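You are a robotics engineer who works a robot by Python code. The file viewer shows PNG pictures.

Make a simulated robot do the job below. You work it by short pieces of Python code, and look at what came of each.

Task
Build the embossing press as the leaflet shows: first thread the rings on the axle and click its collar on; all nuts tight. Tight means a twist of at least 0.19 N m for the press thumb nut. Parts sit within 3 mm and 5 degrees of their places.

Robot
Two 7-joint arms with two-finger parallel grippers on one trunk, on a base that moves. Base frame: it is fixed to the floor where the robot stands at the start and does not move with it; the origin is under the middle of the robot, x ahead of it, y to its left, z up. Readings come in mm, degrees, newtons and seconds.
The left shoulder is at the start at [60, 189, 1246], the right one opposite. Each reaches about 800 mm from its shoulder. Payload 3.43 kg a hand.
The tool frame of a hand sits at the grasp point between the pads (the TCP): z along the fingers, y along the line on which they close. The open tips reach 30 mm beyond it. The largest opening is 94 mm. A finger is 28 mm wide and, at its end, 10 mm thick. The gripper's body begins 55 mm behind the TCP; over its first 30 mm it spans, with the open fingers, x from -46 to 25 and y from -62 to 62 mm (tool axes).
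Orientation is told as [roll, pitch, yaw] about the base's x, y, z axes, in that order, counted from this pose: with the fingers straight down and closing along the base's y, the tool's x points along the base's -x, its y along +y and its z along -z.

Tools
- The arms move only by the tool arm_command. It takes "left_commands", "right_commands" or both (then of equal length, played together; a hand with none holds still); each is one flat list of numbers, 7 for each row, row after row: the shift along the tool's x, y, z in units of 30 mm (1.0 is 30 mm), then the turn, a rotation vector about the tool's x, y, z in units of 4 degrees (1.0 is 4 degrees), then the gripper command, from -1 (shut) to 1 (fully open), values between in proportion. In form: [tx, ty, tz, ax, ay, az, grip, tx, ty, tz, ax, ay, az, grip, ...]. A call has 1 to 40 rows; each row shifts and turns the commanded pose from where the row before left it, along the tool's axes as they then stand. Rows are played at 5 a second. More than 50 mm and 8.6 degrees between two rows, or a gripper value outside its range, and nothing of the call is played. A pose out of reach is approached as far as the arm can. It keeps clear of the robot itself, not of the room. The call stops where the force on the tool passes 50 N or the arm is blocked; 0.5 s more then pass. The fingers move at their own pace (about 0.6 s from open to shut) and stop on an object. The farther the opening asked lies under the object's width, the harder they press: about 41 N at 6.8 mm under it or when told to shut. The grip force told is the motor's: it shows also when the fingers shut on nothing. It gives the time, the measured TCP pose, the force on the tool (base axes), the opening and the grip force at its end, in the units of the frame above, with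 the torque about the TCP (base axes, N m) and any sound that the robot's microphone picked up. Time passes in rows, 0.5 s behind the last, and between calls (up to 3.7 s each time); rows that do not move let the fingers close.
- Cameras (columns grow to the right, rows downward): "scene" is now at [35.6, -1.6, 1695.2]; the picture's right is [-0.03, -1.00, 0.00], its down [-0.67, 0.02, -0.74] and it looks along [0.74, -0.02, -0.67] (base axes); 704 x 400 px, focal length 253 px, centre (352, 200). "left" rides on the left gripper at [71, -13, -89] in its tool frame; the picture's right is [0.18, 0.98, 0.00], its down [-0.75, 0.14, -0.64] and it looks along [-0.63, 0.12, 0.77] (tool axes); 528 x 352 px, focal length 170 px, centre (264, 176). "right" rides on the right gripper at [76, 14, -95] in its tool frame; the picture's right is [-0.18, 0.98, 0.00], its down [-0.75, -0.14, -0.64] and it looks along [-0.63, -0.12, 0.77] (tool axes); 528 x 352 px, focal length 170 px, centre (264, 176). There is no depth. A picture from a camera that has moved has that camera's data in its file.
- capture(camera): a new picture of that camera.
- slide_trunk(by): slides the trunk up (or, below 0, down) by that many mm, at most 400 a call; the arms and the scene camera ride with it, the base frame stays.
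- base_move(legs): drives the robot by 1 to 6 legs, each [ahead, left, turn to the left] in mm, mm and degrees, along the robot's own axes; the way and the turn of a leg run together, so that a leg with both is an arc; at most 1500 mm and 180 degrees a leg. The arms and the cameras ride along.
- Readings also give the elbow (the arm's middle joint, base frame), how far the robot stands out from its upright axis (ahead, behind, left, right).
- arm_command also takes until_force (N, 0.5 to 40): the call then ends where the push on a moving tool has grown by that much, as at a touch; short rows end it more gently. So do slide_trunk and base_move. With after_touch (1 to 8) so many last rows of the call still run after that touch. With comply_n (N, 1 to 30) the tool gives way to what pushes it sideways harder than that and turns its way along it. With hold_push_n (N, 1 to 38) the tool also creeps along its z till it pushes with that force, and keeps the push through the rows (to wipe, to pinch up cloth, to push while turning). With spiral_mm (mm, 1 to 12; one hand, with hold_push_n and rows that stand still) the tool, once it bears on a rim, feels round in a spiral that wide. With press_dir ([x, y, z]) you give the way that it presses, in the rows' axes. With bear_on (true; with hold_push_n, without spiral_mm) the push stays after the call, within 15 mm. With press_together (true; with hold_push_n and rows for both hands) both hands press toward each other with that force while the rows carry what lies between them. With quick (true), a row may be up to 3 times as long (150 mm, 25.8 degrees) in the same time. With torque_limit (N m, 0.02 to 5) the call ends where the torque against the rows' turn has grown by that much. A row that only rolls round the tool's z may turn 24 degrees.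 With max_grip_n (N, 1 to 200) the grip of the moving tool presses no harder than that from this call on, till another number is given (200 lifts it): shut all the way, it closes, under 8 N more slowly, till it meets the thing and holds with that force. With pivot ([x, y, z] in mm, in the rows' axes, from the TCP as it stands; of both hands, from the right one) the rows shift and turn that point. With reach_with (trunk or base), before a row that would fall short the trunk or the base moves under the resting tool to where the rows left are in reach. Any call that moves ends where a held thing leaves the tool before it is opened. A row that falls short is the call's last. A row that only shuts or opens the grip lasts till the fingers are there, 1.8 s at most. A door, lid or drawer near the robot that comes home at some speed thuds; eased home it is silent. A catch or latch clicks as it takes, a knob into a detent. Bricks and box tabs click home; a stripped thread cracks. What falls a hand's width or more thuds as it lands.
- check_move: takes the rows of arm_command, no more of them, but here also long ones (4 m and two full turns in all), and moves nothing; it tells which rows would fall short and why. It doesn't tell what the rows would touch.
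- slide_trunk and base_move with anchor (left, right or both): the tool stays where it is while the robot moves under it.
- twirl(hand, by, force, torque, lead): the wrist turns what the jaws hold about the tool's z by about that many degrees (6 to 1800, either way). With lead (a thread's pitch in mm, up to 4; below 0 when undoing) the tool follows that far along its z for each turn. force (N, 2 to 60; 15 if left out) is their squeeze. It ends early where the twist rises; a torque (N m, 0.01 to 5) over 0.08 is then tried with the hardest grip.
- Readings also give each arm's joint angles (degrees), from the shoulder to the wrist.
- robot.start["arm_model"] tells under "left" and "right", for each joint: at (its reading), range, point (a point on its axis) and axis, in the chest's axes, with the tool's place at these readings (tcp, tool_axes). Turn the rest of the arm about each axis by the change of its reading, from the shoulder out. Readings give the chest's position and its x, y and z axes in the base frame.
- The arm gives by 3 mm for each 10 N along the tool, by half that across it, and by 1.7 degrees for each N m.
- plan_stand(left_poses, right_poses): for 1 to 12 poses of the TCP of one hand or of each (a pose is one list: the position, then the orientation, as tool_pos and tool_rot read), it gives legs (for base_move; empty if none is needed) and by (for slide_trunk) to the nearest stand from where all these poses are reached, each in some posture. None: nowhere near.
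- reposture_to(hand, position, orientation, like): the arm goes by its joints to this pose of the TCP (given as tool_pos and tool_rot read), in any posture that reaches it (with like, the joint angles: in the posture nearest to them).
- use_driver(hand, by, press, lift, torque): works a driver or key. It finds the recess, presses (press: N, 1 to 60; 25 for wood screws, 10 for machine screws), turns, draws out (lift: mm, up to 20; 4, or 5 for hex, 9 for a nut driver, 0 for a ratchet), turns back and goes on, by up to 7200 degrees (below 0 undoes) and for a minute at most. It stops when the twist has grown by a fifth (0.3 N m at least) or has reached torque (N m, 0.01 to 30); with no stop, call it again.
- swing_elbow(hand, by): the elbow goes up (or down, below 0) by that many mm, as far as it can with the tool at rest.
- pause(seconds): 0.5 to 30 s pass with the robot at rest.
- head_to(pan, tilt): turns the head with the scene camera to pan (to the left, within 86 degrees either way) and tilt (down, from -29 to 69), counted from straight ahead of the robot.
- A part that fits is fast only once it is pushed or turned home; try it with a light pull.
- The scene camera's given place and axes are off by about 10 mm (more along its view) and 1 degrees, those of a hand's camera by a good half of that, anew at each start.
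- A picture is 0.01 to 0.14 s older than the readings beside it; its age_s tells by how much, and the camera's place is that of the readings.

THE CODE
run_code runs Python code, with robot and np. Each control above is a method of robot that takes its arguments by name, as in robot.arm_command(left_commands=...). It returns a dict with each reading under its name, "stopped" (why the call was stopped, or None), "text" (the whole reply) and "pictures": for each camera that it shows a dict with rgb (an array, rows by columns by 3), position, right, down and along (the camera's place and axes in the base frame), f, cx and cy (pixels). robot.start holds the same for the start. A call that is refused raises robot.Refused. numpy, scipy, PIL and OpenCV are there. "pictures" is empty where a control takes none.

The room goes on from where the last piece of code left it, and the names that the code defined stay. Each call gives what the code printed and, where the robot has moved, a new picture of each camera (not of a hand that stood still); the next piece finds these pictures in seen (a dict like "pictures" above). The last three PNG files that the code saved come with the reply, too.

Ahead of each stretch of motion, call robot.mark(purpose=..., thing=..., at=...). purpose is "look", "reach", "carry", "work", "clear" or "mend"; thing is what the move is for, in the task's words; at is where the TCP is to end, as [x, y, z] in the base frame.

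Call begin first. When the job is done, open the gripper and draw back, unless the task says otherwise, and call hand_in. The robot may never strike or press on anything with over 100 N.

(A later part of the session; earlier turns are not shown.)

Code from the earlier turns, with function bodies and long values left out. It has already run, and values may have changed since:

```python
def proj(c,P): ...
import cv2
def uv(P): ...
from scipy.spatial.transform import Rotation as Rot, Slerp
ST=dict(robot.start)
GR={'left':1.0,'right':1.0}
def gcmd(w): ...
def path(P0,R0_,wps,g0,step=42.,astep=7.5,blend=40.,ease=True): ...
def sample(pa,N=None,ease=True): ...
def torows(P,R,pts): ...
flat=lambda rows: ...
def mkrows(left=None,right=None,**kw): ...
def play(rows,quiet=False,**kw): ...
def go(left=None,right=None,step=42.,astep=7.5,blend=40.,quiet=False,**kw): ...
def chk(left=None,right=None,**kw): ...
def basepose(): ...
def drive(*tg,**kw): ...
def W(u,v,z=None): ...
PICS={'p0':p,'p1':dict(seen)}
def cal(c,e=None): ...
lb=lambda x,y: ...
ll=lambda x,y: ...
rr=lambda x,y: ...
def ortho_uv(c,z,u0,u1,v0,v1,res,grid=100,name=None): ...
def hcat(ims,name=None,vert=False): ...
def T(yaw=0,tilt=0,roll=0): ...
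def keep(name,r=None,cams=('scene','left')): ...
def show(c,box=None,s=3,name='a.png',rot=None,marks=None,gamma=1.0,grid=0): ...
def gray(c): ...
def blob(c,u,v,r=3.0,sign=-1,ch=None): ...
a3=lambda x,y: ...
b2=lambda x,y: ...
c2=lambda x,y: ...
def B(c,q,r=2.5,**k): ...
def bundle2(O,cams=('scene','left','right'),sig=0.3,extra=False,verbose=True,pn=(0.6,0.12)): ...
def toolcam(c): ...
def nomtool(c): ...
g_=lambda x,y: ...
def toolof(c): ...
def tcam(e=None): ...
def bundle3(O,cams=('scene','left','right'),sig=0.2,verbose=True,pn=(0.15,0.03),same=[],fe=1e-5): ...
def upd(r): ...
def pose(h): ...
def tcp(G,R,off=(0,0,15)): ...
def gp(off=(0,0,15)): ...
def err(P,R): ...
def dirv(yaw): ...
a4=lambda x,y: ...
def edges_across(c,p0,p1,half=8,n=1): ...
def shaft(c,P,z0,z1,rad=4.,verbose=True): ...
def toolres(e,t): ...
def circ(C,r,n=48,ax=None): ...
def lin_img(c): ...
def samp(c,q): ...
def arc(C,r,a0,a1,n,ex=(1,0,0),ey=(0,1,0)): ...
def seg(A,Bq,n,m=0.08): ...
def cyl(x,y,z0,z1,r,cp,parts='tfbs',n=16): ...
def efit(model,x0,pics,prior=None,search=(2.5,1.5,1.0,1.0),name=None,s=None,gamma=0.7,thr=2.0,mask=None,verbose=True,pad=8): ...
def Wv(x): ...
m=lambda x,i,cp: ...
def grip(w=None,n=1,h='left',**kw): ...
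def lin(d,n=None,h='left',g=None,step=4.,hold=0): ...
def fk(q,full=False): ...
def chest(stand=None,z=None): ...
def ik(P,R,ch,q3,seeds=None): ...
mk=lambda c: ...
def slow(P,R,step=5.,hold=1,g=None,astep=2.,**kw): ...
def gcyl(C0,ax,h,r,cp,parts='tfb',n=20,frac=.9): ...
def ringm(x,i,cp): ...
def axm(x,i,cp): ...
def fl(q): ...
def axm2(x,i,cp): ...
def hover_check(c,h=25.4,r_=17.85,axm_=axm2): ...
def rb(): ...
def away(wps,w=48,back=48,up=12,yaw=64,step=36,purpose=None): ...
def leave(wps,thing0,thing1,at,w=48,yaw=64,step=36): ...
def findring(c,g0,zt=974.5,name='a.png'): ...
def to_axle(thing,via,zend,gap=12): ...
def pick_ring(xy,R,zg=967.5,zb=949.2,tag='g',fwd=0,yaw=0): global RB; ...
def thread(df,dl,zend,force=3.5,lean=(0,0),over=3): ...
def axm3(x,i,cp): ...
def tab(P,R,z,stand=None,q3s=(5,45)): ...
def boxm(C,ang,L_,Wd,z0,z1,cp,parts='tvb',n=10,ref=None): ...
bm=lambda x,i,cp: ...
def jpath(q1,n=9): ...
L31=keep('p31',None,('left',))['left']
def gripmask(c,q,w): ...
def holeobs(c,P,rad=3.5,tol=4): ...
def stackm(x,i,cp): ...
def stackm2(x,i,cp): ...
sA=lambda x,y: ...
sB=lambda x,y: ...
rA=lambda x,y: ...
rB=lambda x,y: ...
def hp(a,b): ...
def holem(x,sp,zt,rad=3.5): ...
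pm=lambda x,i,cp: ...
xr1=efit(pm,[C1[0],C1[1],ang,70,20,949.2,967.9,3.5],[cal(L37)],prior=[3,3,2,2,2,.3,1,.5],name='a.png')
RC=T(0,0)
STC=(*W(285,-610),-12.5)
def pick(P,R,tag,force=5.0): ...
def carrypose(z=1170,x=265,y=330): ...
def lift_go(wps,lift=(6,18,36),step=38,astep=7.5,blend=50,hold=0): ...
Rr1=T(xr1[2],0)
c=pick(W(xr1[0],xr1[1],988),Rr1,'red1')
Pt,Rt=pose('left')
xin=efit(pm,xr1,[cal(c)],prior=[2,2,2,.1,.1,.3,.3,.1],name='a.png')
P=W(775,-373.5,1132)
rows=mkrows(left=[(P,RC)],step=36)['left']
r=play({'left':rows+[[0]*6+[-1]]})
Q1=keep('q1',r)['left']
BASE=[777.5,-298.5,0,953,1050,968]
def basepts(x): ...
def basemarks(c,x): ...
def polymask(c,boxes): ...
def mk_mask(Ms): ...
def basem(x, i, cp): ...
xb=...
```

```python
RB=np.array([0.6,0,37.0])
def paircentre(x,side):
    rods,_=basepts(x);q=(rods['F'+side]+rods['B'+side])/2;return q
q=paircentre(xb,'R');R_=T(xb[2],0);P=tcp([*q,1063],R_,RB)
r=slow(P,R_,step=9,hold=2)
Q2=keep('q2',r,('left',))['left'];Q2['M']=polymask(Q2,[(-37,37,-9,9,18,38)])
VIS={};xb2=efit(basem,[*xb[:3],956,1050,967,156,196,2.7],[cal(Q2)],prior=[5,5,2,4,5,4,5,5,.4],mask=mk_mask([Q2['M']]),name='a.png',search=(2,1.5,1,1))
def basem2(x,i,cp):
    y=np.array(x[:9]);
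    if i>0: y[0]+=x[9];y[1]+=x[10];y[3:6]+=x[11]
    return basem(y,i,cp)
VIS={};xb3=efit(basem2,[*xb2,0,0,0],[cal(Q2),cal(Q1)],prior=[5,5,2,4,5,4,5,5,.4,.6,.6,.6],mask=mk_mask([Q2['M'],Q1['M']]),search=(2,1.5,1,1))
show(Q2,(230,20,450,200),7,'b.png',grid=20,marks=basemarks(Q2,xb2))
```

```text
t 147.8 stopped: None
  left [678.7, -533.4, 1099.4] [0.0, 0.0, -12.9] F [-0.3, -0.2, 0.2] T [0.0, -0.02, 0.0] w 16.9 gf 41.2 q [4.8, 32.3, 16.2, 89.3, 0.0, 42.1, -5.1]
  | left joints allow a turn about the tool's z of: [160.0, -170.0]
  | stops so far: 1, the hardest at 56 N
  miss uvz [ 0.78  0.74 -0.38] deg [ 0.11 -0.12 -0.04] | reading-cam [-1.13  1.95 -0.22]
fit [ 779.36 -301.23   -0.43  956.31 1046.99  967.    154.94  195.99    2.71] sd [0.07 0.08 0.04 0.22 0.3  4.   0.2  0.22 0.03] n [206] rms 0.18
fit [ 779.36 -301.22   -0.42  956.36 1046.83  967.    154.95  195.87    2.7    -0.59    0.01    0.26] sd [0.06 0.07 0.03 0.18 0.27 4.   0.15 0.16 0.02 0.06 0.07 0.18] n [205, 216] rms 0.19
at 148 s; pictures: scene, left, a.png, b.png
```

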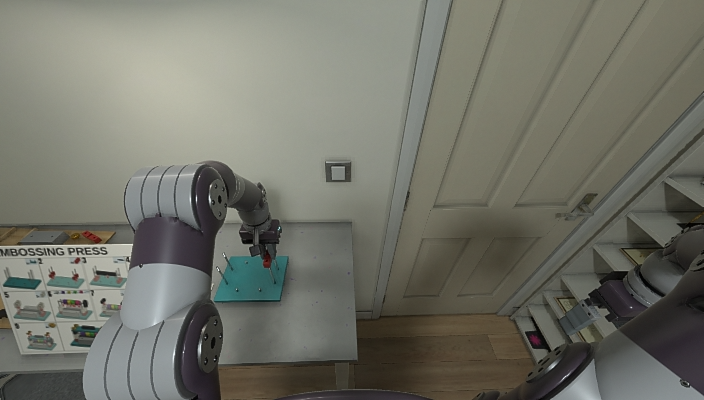

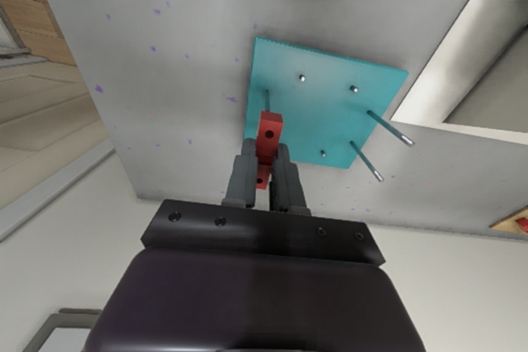

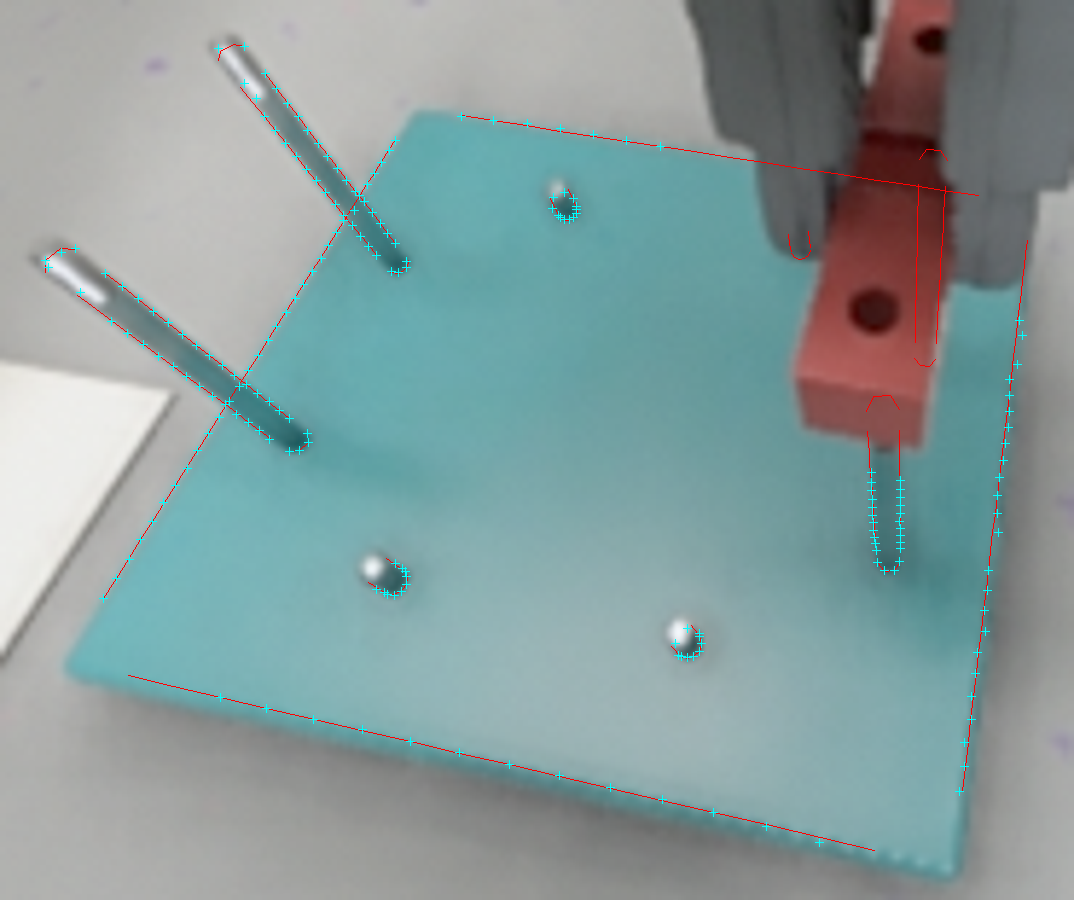

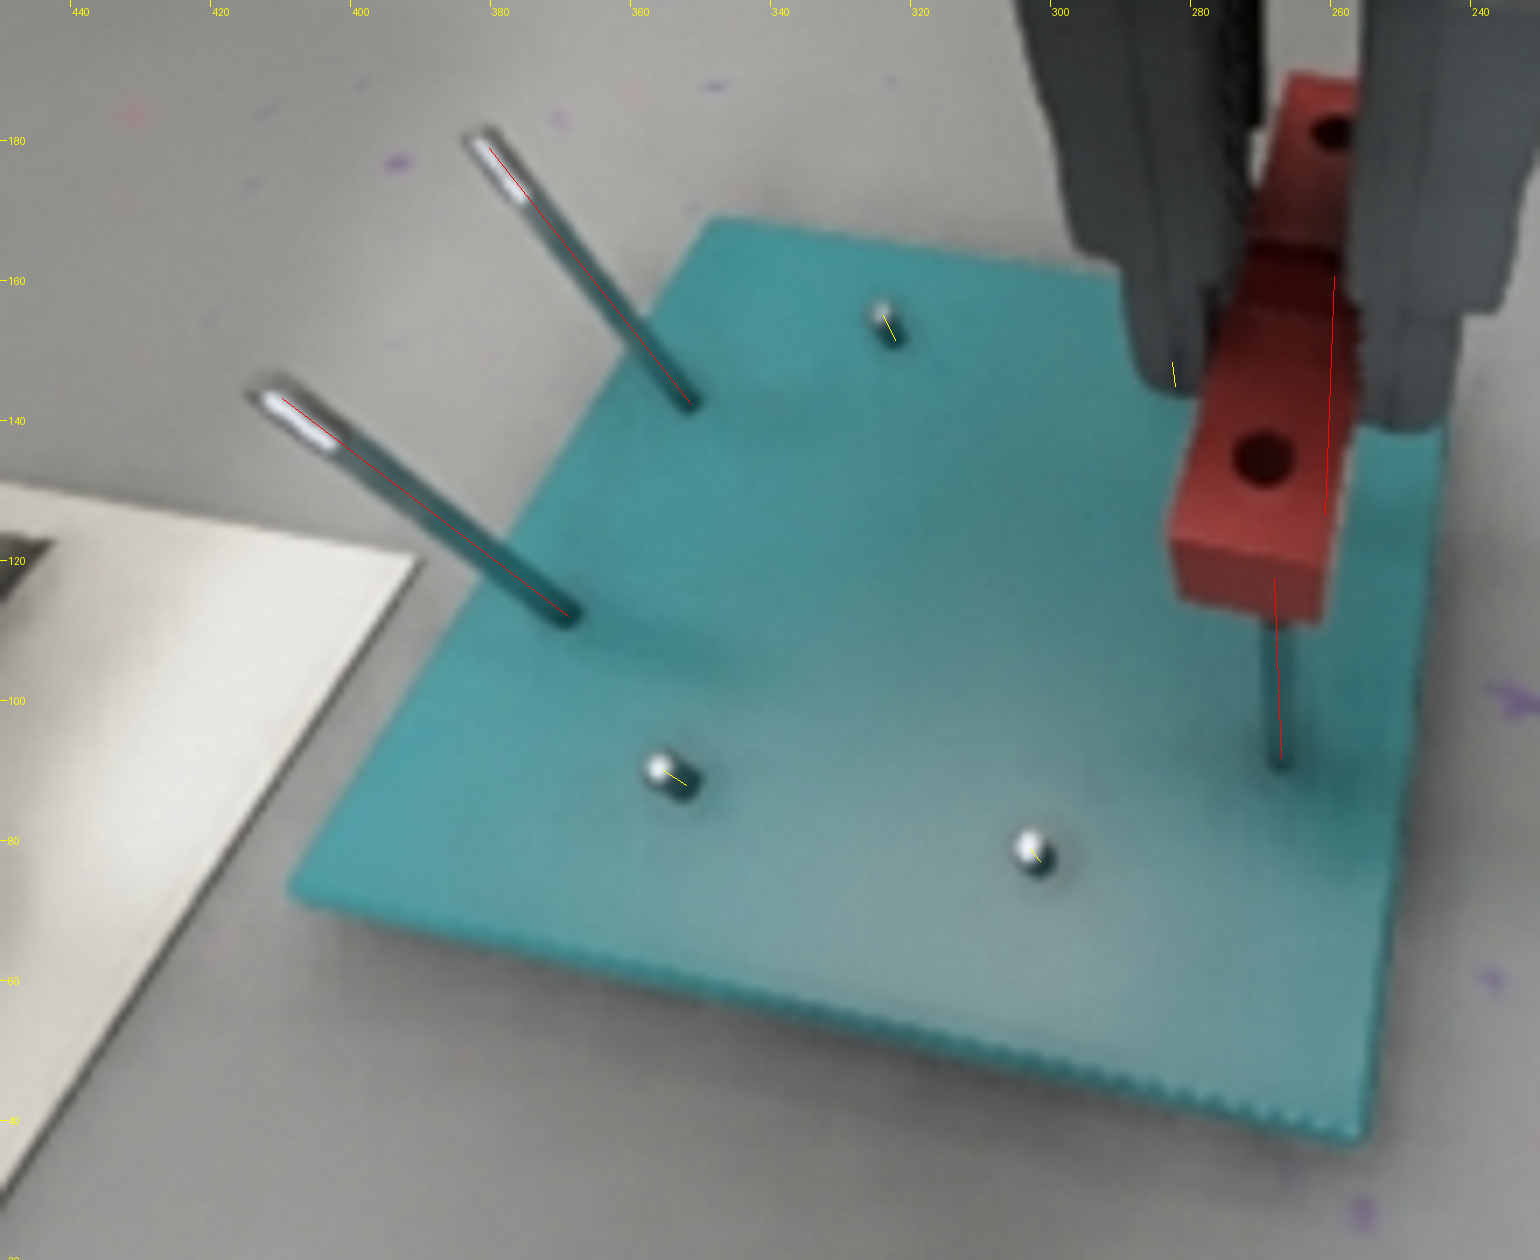

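```python
def fingermask(c):
    tc=tcam();M=np.zeros(c['rgb'].shape[:2],np.uint8);w=c.get('w',94)
    for s_ in (1,-1):
        K=np.array([[x,s_*(w/2+t),z] for x in (-14,14) for t,z in ((1.5,30),(11,30),(1.5,-55),(18,10),(22,-55))])
        cv2.fillConvexPoly(M,np.round(cv2.convexHull(proj(tc,K).astype(np.float32))-.5).astype(np.int32),1)
    K=np.array([[x,y,z] for x in (-25,24) for y in (-46,46) for z in (-57,-80)],float);cv2.fillConvexPoly(M,np.round(cv2.convexHull(proj(tc,K).astype(np.float32))-.5).astype(np.int32),1)
    return cv2.dilate(M,np.ones((3,3),np.uint8))
def inhand(c,RBt,L_,Wd,H,sp=50,rad=3.4,name='a.png',yaw0=0,zprior=.4):
    global VIS
    Pt,Rt=toolof(c);b=uv(Pt+Rt@RBt);yaw=np.degrees(np.arctan2(-Rt[1,0],-Rt[0,0]))+12.5+yaw0;VIS={}
    f=lambda x,i,cp:boxm(Wv(x),x[2],x[4],x[5],x[3],x[3]+x[6],cp)+holem(x,sp,x[3]+x[6],x[7])
    x=efit(f,[b[0],b[1],yaw,b[2],L_,Wd,H,rad],[cal(c)],prior=[2,1,1,zprior,.2,.2,.2,.2],mask=mk_mask([fingermask(c)]),name=name,search=(2,1.2,1))
    print('pred',b,round(yaw,2),'in tool',Rt.T@(W(x[0],x[1],x[3])-Pt));return x
xin=inhand(Q2,RB,72.1,17.8,18.7)
tq=uv(np.array([*paircentre(xb2,'R'),0]));print('target',tq,xb2[2])
def insert(xin,tq,yaw,ztip,zend,force=4.,over=3,slowlen=8):
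    Pt,Rt=pose('left');B0=W(xin[0],xin[1],xin[3]);off=Rt.T@(B0-Pt);R2=Rot.from_euler('z',yaw-xin[2],degrees=True).as_matrix()@Rt;z=xin[3]
    zs=list(np.linspace(z,ztip+2,max(2,int(np.ceil((z-ztip-2)/4)))+1)[1:])+list(np.arange(ztip,ztip-slowlen-.1,-2))
    if zs[-1]>zend+4: zs+=list(np.linspace(zs[-1],zend+3,int(np.ceil((zs[-1]-zend-3)/5))+1)[1:])
    zs=[q for q in zs if q>zend+2]+list(np.linspace(zend+1.5,zend-over,4))
    r=play({'left':torows(Pt,Rt,[(W(tq[0],tq[1],q)-R2@off,R2,-1) for q in zs])},until_force=force)
    Pt,Rt=pose('left');print('part bottom at',uv(Pt+Rt@off));return r
r=insert(xin,tq,xb2[2],1049,956.3)
Q3=keep('q3',r,('left',))['left'];show(Q3,(200,40,400,230),5.5,'b.png')
```

```text
fit [ 779.24 -375.57   -0.38 1062.29   71.86   17.38   18.55    3.38] sd [0.14 0.06 0.11 0.26 0.14 0.1  0.15 0.05] n [87] rms 0.21
pred [ 779.05 -375.42 1062.62] -0.46 in tool [ 0.41 -0.15 37.33]
target [ 778.79 -376.23    0.  ] -0.43114643995209606
t 153.6 stopped: stopped in row 27 (left hand): the force on the tool changed by as much as was asked; the commanded pose now lies on the row's line, as far along as the tool got
  left [677.6, -536.8, 997.2] [0.1, 0.0, -13.0] F [0.3, 1.6, 0.1] T [0.01, 0.04, -0.03] w 16.9 gf 41.4 q [4.5, 43.6, 21.3, 85.0, -0.1, 30.0, -4.7]
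  | left joints allow a turn about the tool's z of: [160.0, -170.0]
  | stops so far: 1, the hardest at 56 N
  | stopped in row 27 (left hand): the force on the tool changed by as much as was asked; the commanded pose now lies on the row's line, as far along as the tool got
part bottom at [ 778.62 -375.61  960.99]
at 154 s; pictures: scene, left, a.png, b.png
```

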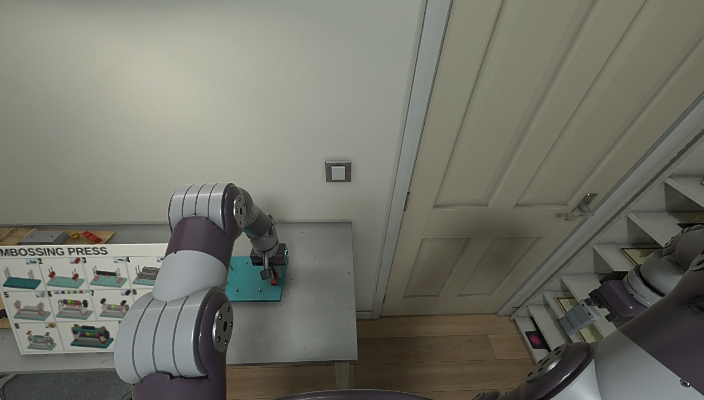

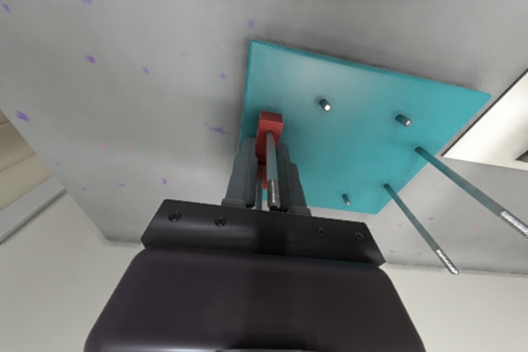

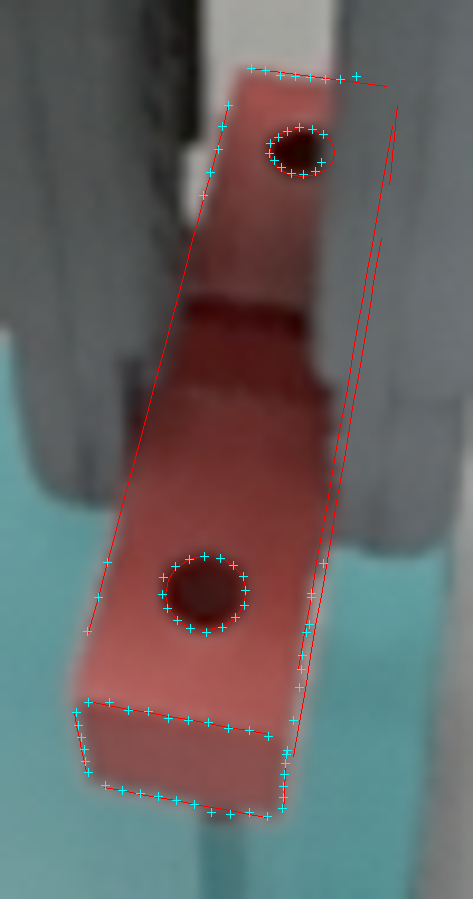

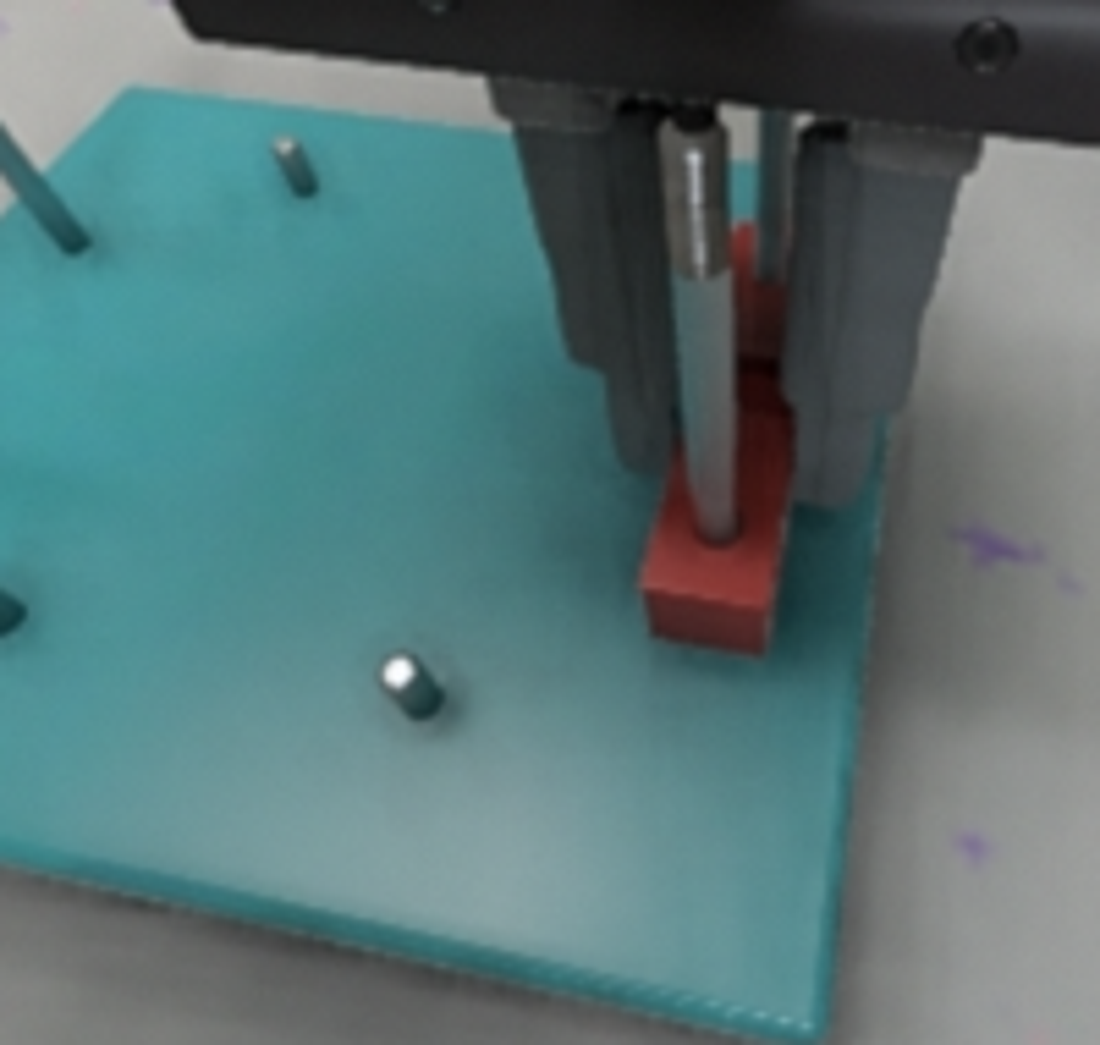

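```python
def release_up(thing,up,w=32,then=None,tag=None):
    Pt,Rt=pose('left');g=gcmd(w)
    robot.mark(purpose='clear',thing=thing,at=list(map(float,Pt+[0,0,up])))
    zs=[0,4,14]+list(np.linspace(14,up,max(1,int(np.ceil((up-14)/22)))+1)[1:])
    r=play({'left':torows(Pt,Rt,[(Pt+[0,0,z],Rt,g) for z in zs])})
    return keep(tag or 'rel_'+thing,r,('left',))['left']
Q4=release_up('red bearing',105,tag='q4')
Q4['M']=polymask(Q4,[])
VIS={};xb4=efit(basem,[*xb2[:3],956.3,1049,968,155,196,2.7],[cal(Q4)],prior=[5,5,2,4,5,4,5,5,.4],mask=mk_mask([Q4['M']]),search=(2,1.5,1,1))
q=uv(np.array([*paircentre(xb4,'R'),0]));VIS={}
xq=efit(lambda x,i,cp:boxm(Wv(x),x[2],72,17.8,x[3],x[3]+18.7,cp),[q[0],q[1],xb4[2],956.3],[cal(Q4)],prior=[.5,.5,.5,4],mask=mk_mask([Q4['M']]),name='a.png')
show(Q4,(200,20,450,200),6,'b.png')
```

```text
t 155.9 stopped: None
  left [678.7, -537.5, 1102.7] [0.1, 0.0, -13.0] F [0.1, -1.0, 0.1] T [0.0, 0.0, 0.04] w 32.0 gf 0.0 q [4.6, 31.8, 16.7, 88.9, -0.1, 42.6, -4.8]
  | left joints allow a turn about the tool's z of: [160.0, -170.0]
  | stops so far: 1, the hardest at 56 N
fit [ 778.53 -302.12   -0.38  956.4  1046.74  968.    154.82  195.29    2.68] sd [0.06 0.06 0.04 0.2  0.28 4.   0.18 0.23 0.03] n [235] rms 0.2
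fit [ 778.35 -377.89   -0.28  955.02] sd [0.14 0.07 0.14 0.52] n [103] rms 0.27
at 156 s; pictures: scene, left, a.png, b.png
```

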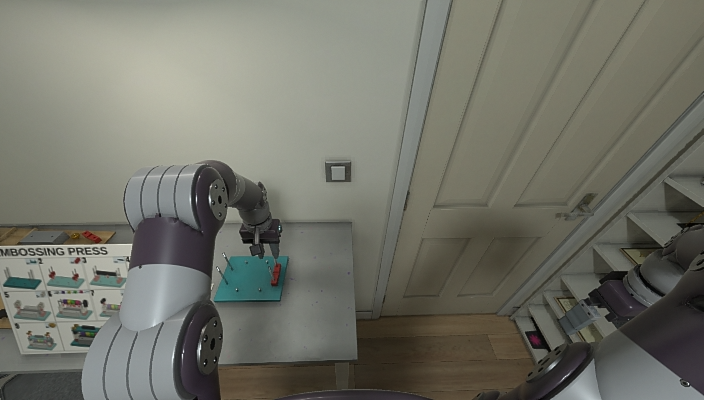

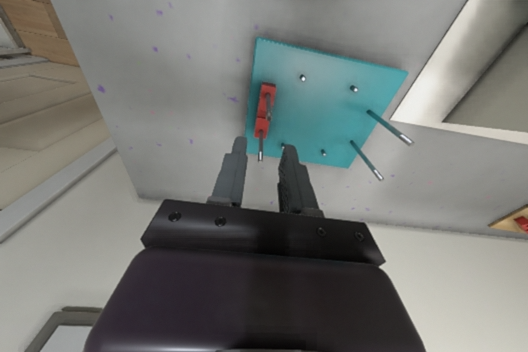

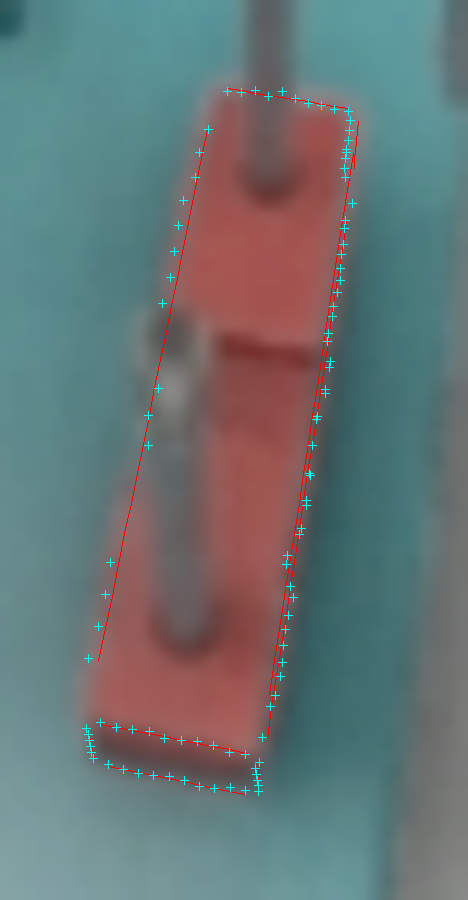

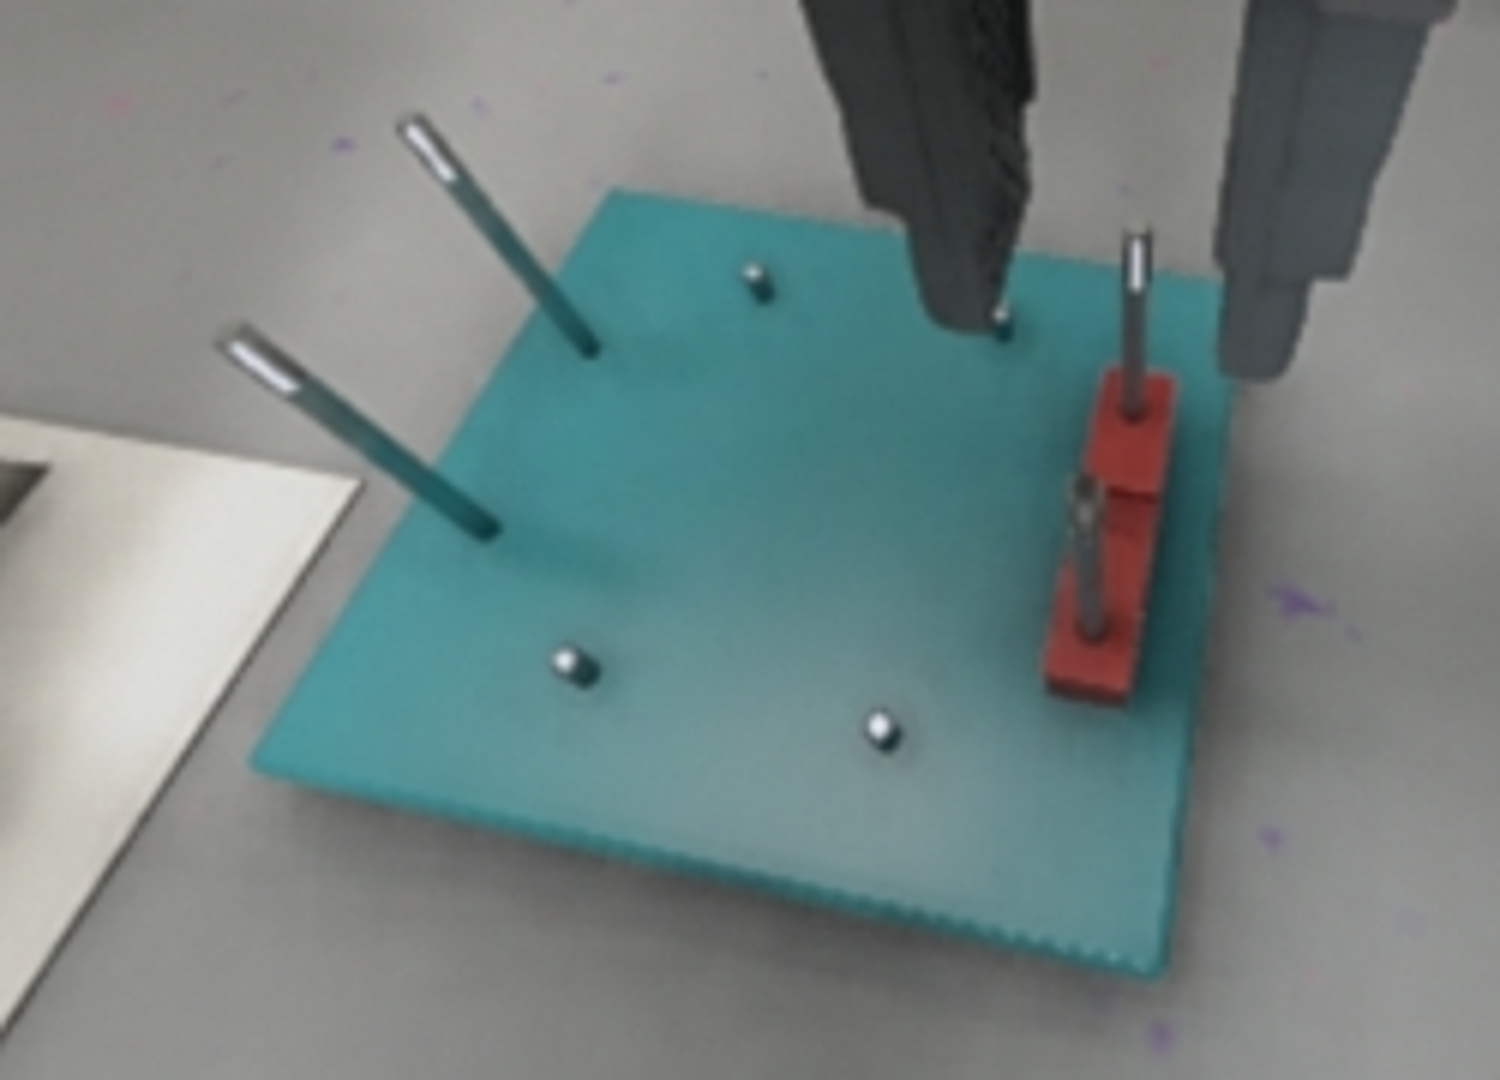

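```python
VIS={};xr2=efit(pm,[946,321,64.5,72,17.8,949.2,967.9,3.4],[cal(c) for c in (L31,PICS['pick_collar']['left'],PICS['p30']['left'])],prior=[8,8,6,.2,.2,.3,.3,.2],search=(5,3,2,1,1),name='a.png')
STB=(*W(356,118),-12.5)
robot.mark(purpose='reach',thing='red bearing',at=list(map(float,W(xr2[0],xr2[1],988))))
r=upd(robot.slide_trunk(by=55));print(r['chest position'])
def tocarry(z=1185,g=None):
    P=carrypose(z);r=go(left=[(P,RC,g)],step=42);return r
r=tocarry(g=gcmd(36))
r=drive(STB);print(uv(np.array([*basepose()[:2],0])))
keep('p40',None,('left','scene'))
R_=T(xr2[2],0);Pg=W(xr2[0],xr2[1],988)
chk(left=[(W(800,400,1090),T(35,0)),(Pg+[0,0,28],R_),(Pg,R_)])
```

```text
fit [947.71 322.43  64.58  72.    17.66 949.07 967.68   3.  ] sd [0.15 0.04 0.1  0.1  0.1  0.13 0.1  0.06] n [127, 61, 135] rms 0.28
[148.9, -647.1, 1323.1]
t 159.2 stopped: None
  left [478.5, -383.8, 1185.1] [-0.5, -0.4, -12.5] F [-0.2, -0.2, 0.7] T [0.02, -0.01, 0.0] w 35.7 gf 0.0 q [34.8, -1.4, 25.6, 128.2, 1.3, 27.6, -35.7]
  | left joints allow a turn about the tool's z of: [130.0, -200.0]
  | stops so far: 1, the hardest at 56 N
t 163.3 stopped: None
  | stops so far: 1, the hardest at 56 N
  base [374.2   43.7  -12.44] [375.5, 45.1, -12.4] chest [374.2, 43.7, 1322.8] out [320.0, 261.0, 381.0, 534.0]
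[355.87 123.66   0.  ]
12 every row is in reach
at 163 s; pictures: scene, right, left, a.png
```

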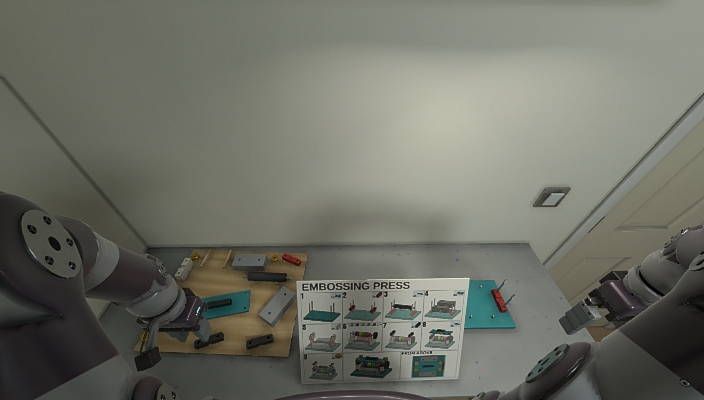

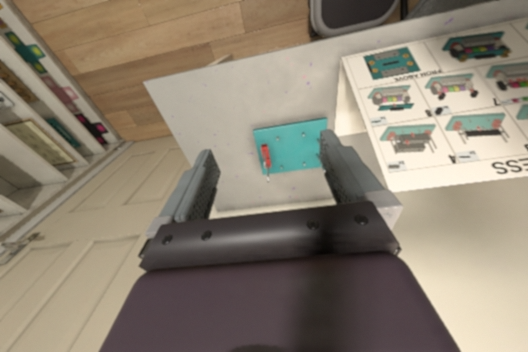

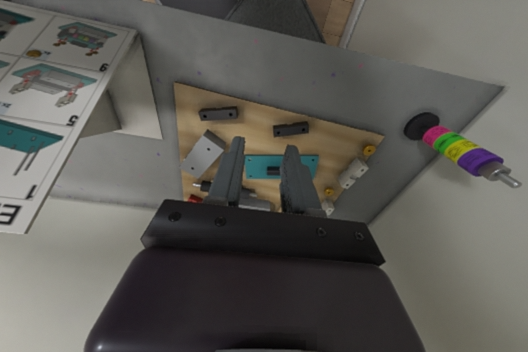

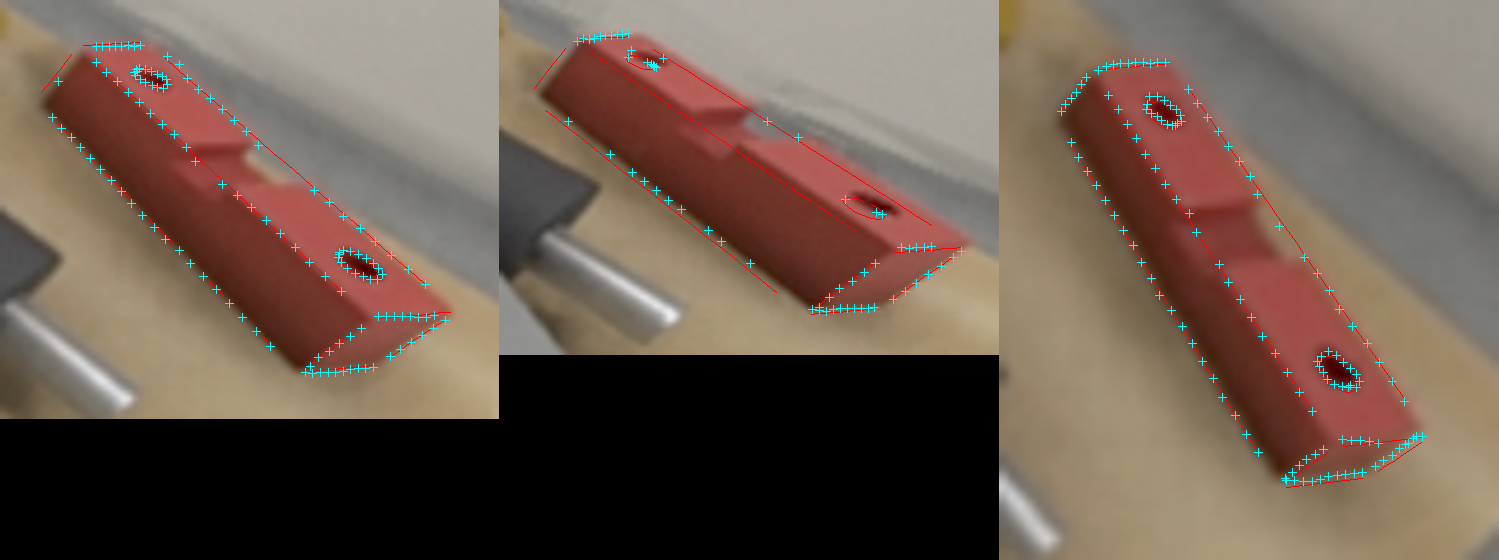

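```python
def reach(wps,step=38,blend=50,tag=None):
    rows=mkrows(left=wps,step=step,blend=blend)['left'];t_=robot.check_move(left_commands=flat(rows[:40]))['text'];print(t_,len(rows));assert t_.startswith('every')
    r=play({'left':rows+[[0]*6+[rows[-1][6]]]});err(*wps[-1][:2]);return keep(tag or 'reach%d'%len(PICS),r,('left',))['left']
def findbox(c,x0,sp=50,name='a.png',search=(3,2,1.2,1)):
    global VIS
    VIS={}
    f=lambda x,i,cp:boxm(Wv(x),x[2],x[3],x[4],x[5],x[6],cp)+(holem(x,sp,x[6],x[7]) if sp else [])
    return efit(f,x0,[cal(c)],prior=[4,4,3,.3,.3,.3,.3,.2],mask=mk_mask([fingermask(c)]),name=name,search=search)
c=reach([(W(800,400,1090),T(35,0)),(Pg+[0,0,28],R_)])
xr2=findbox(c,[*xr2[:3],72,17.8,949.2,967.9,3.35])
show(c,(130,0,400,200),5,'b.png')
```

```text
every row is in reach 12
t 166.4 stopped: None
  left [992.9, 109.0, 1014.4] [0.2, -0.2, 52.0] F [0.2, -0.6, 0.5] T [-0.01, 0.05, -0.02] w 35.7 gf 0.1 q [0.8, 67.7, 10.7, 55.3, -0.1, 46.2, 63.7]
  | left joints allow a turn about the tool's z of: [230.0, -110.0]
  | stops so far: 1, the hardest at 56 N
  miss uvz [-0.71 -0.95 -0.89] deg [ 0.13  0.01 -0.12] | reading-cam [-1.24  0.11 -0.71]
fit [949.55 322.07  64.34  71.98  17.9  949.23 968.05   3.39] sd [0.06 0.11 0.11 0.16 0.09 0.25 0.21 0.05] n [114] rms 0.23
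at 166 s; pictures: scene, left, a.png, b.png
```

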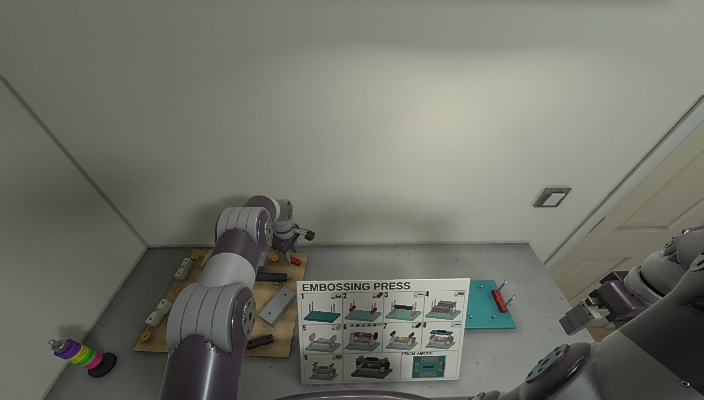

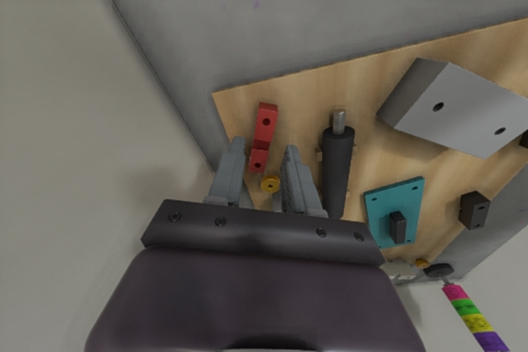

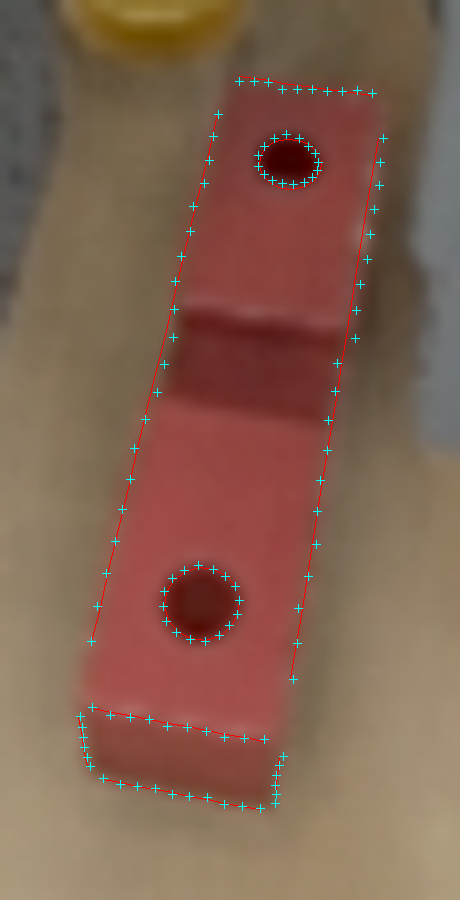

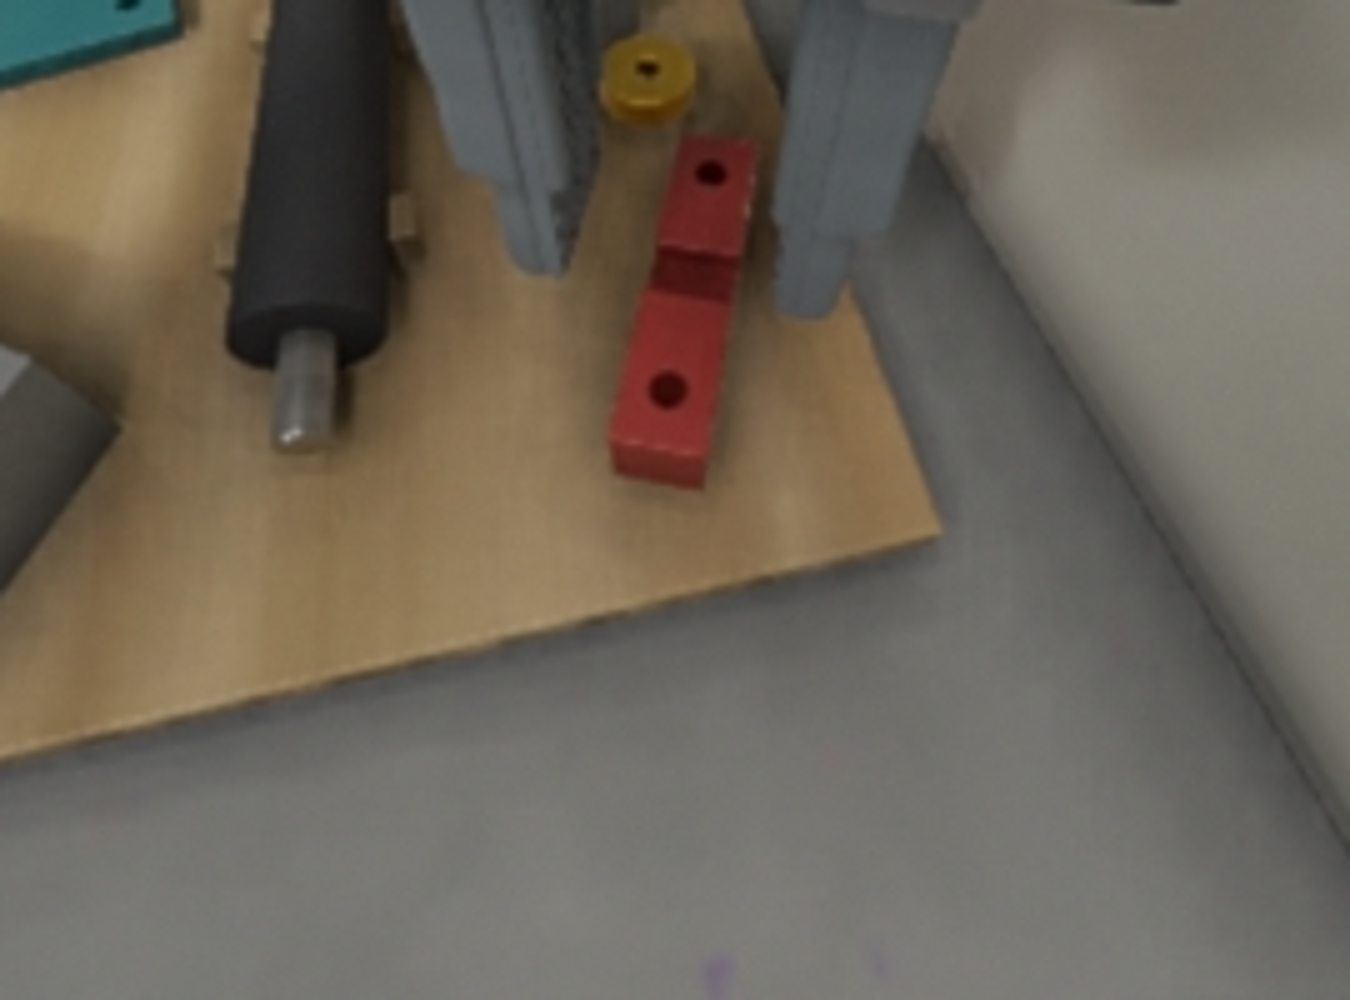

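```python
R_=T(xr2[2],0);c=pick(W(xr2[0],xr2[1],989),R_,'red2');assert 14<ST['left_grip_width']<19
keep('p41',None,('left',))
Pt,Rt=pose('left');RB=Rt.T@(W(xr2[0],xr2[1],949.2)-Pt);RB[1]=0;print(RB)
BASE=np.array([779.0,-301.5,-0.41,956.3,1047,968,155,195.7,2.7])
ql=paircentre(BASE,'L')
robot.mark(purpose='carry',thing='red bearing',at=list(map(float,[*ql,998])))
r=lift_go([(W(810,400,1090),T(38,0)),(carrypose(1185),RC)],lift=(6,18,32))
def toC():
    r=drive((*W(285,-605),-12.5));print(uv(np.array([*basepose()[:2],0])))
toC()
def hover(q,z,R,via,tag,RBt=None):
    P=tcp([*q,z],R,RB if RBt is None else RBt);Pt,Rt=pose('left');g=GR['left']
    pts=sample(path(Pt,Rt,via+[(P+[0,0,22],R)],g,step=36,astep=7,blend=40))
    pts+=[(P+[0,0,d],R,g) for d in (13,6,2,0,0)]
    rows=torows(Pt,Rt,pts);t_=robot.check_move(left_commands=flat(rows[:40]))['text'];print(t_,len(rows));assert t_.startswith('every')
    r=play({'left':rows});err(P,R);return keep(tag,r)['left']
def fitbase(c,held,extra=None,name='a.png',model=None):
    global VIS
    c['M']=polymask(c,held)
    if extra is not None: c['M']|=extra
    VIS={}
    return efit(model or basem,BASE,[cal(c)],prior=[4,4,1.5,.6,.5,1,.3,.3,.05],mask=mk_mask([c['M']]),name=name,search=(2.5,1.5,1,1))
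Q5=hover(ql,1062,T(BASE[2],0),[(W(730,-285,1140),RC)],'q5')
xb=fitbase(Q5,[(-37,37,-9,9,18,39)])
xin=inhand(Q5,RB,72,17.7,18.7,name='b.png');print(uv(np.array([*paircentre(xb,'L'),0])))
```

```text
t 168.3 stopped: None
  left [996.3, 110.5, 989.0] [0.1, 0.4, 52.0] F [-0.2, -0.8, 0.6] T [-0.02, 0.0, 0.02] w 35.7 gf 0.1 q [1.1, 72.7, 9.8, 51.3, 0.5, 46.2, 62.9]
  | left joints allow a turn about the tool's z of: [230.0, -110.0]
  | stops so far: 1, the hardest at 56 N
  miss uvz [-0.28  0.56 -0.56] deg [-0.18  0.23  0.13] | reading-cam [-0.3   0.97  0.56]
t 168.9 stopped: None
  left [996.7, 110.9, 989.0] [0.2, 0.4, 52.0] F [-0.1, 0.0, 0.1] T [-0.01, -0.01, 0.0] w 17.1 gf 41.0 q [1.2, 72.8, 9.8, 51.2, 0.4, 46.3, 62.9]
  | left joints allow a turn about the tool's z of: [230.0, -110.0]
  | stops so far: 1, the hardest at 56 N
[ 0.77  0.   39.28]
every row is in reach 15
t 172.5 stopped: None
  left [703.7, 308.4, 1183.9] [-0.1, -0.1, -12.2] F [-0.3, 0.4, -0.3] T [0.01, -0.02, 0.01] w 17.1 gf 40.6 q [34.9, -3.2, 27.8, 127.1, 0.4, 28.2, -35.0]
  | left joints allow a turn about the tool's z of: [130.0, -200.0]
  | stops so far: 1, the hardest at 56 N
  miss uvz [-1.86  0.75  0.71] deg [-0.07 -0.1   0.32] | reading-cam [-0.43 -2.37 -1.81]
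t 176.4 stopped: None
  | stops so far: 1, the hardest at 56 N
  base [ 146.2  -653.3   -12.52] [147.7, -648.9, -12.8] chest [146.2, -653.3, 1323.5] out [318.0, 260.0, 381.0, 534.0]
[ 284.13 -606.17    0.  ]
every row is in reach 14
t 180.0 stopped: None
  left [713.7, -389.4, 1100.0] [-0.2, 0.1, -12.8] F [0.1, 0.5, -0.5] T [0.01, 0.0, 0.04] w 17.1 gf 40.9 q [23.4, 43.8, 18.2, 75.9, 0.3, 42.1, -24.0]
  | left joints allow a turn about the tool's z of: [140.0, -190.0]
  | stops so far: 1, the hardest at 56 N
  miss uvz [ 0.7   1.43 -0.5 ] deg [-0.1  -0.08  0.1 ] | reading-cam [-0.08 -0.62 -0.78]
fit [ 779.59 -301.17   -0.2   957.83 1047.84  968.    156.54  195.58    2.74] sd [0.06 0.05 0.04 0.18 0.2  1.   0.15 0.17 0.02] n [189] rms 0.24
fit [ 779.45 -225.29   -0.23 1061.41   71.85   17.6    18.6     3.38] sd [0.14 0.06 0.11 0.27 0.14 0.09 0.15 0.05] n [83] rms 0.17
pred [ 780.3  -225.13 1061.5 ] -0.31 in tool [ 1.63 -0.17 39.36]
[ 779.85 -226.17    0.  ]
at 180 s; pictures: scene, right, left, a.png, b.png
```

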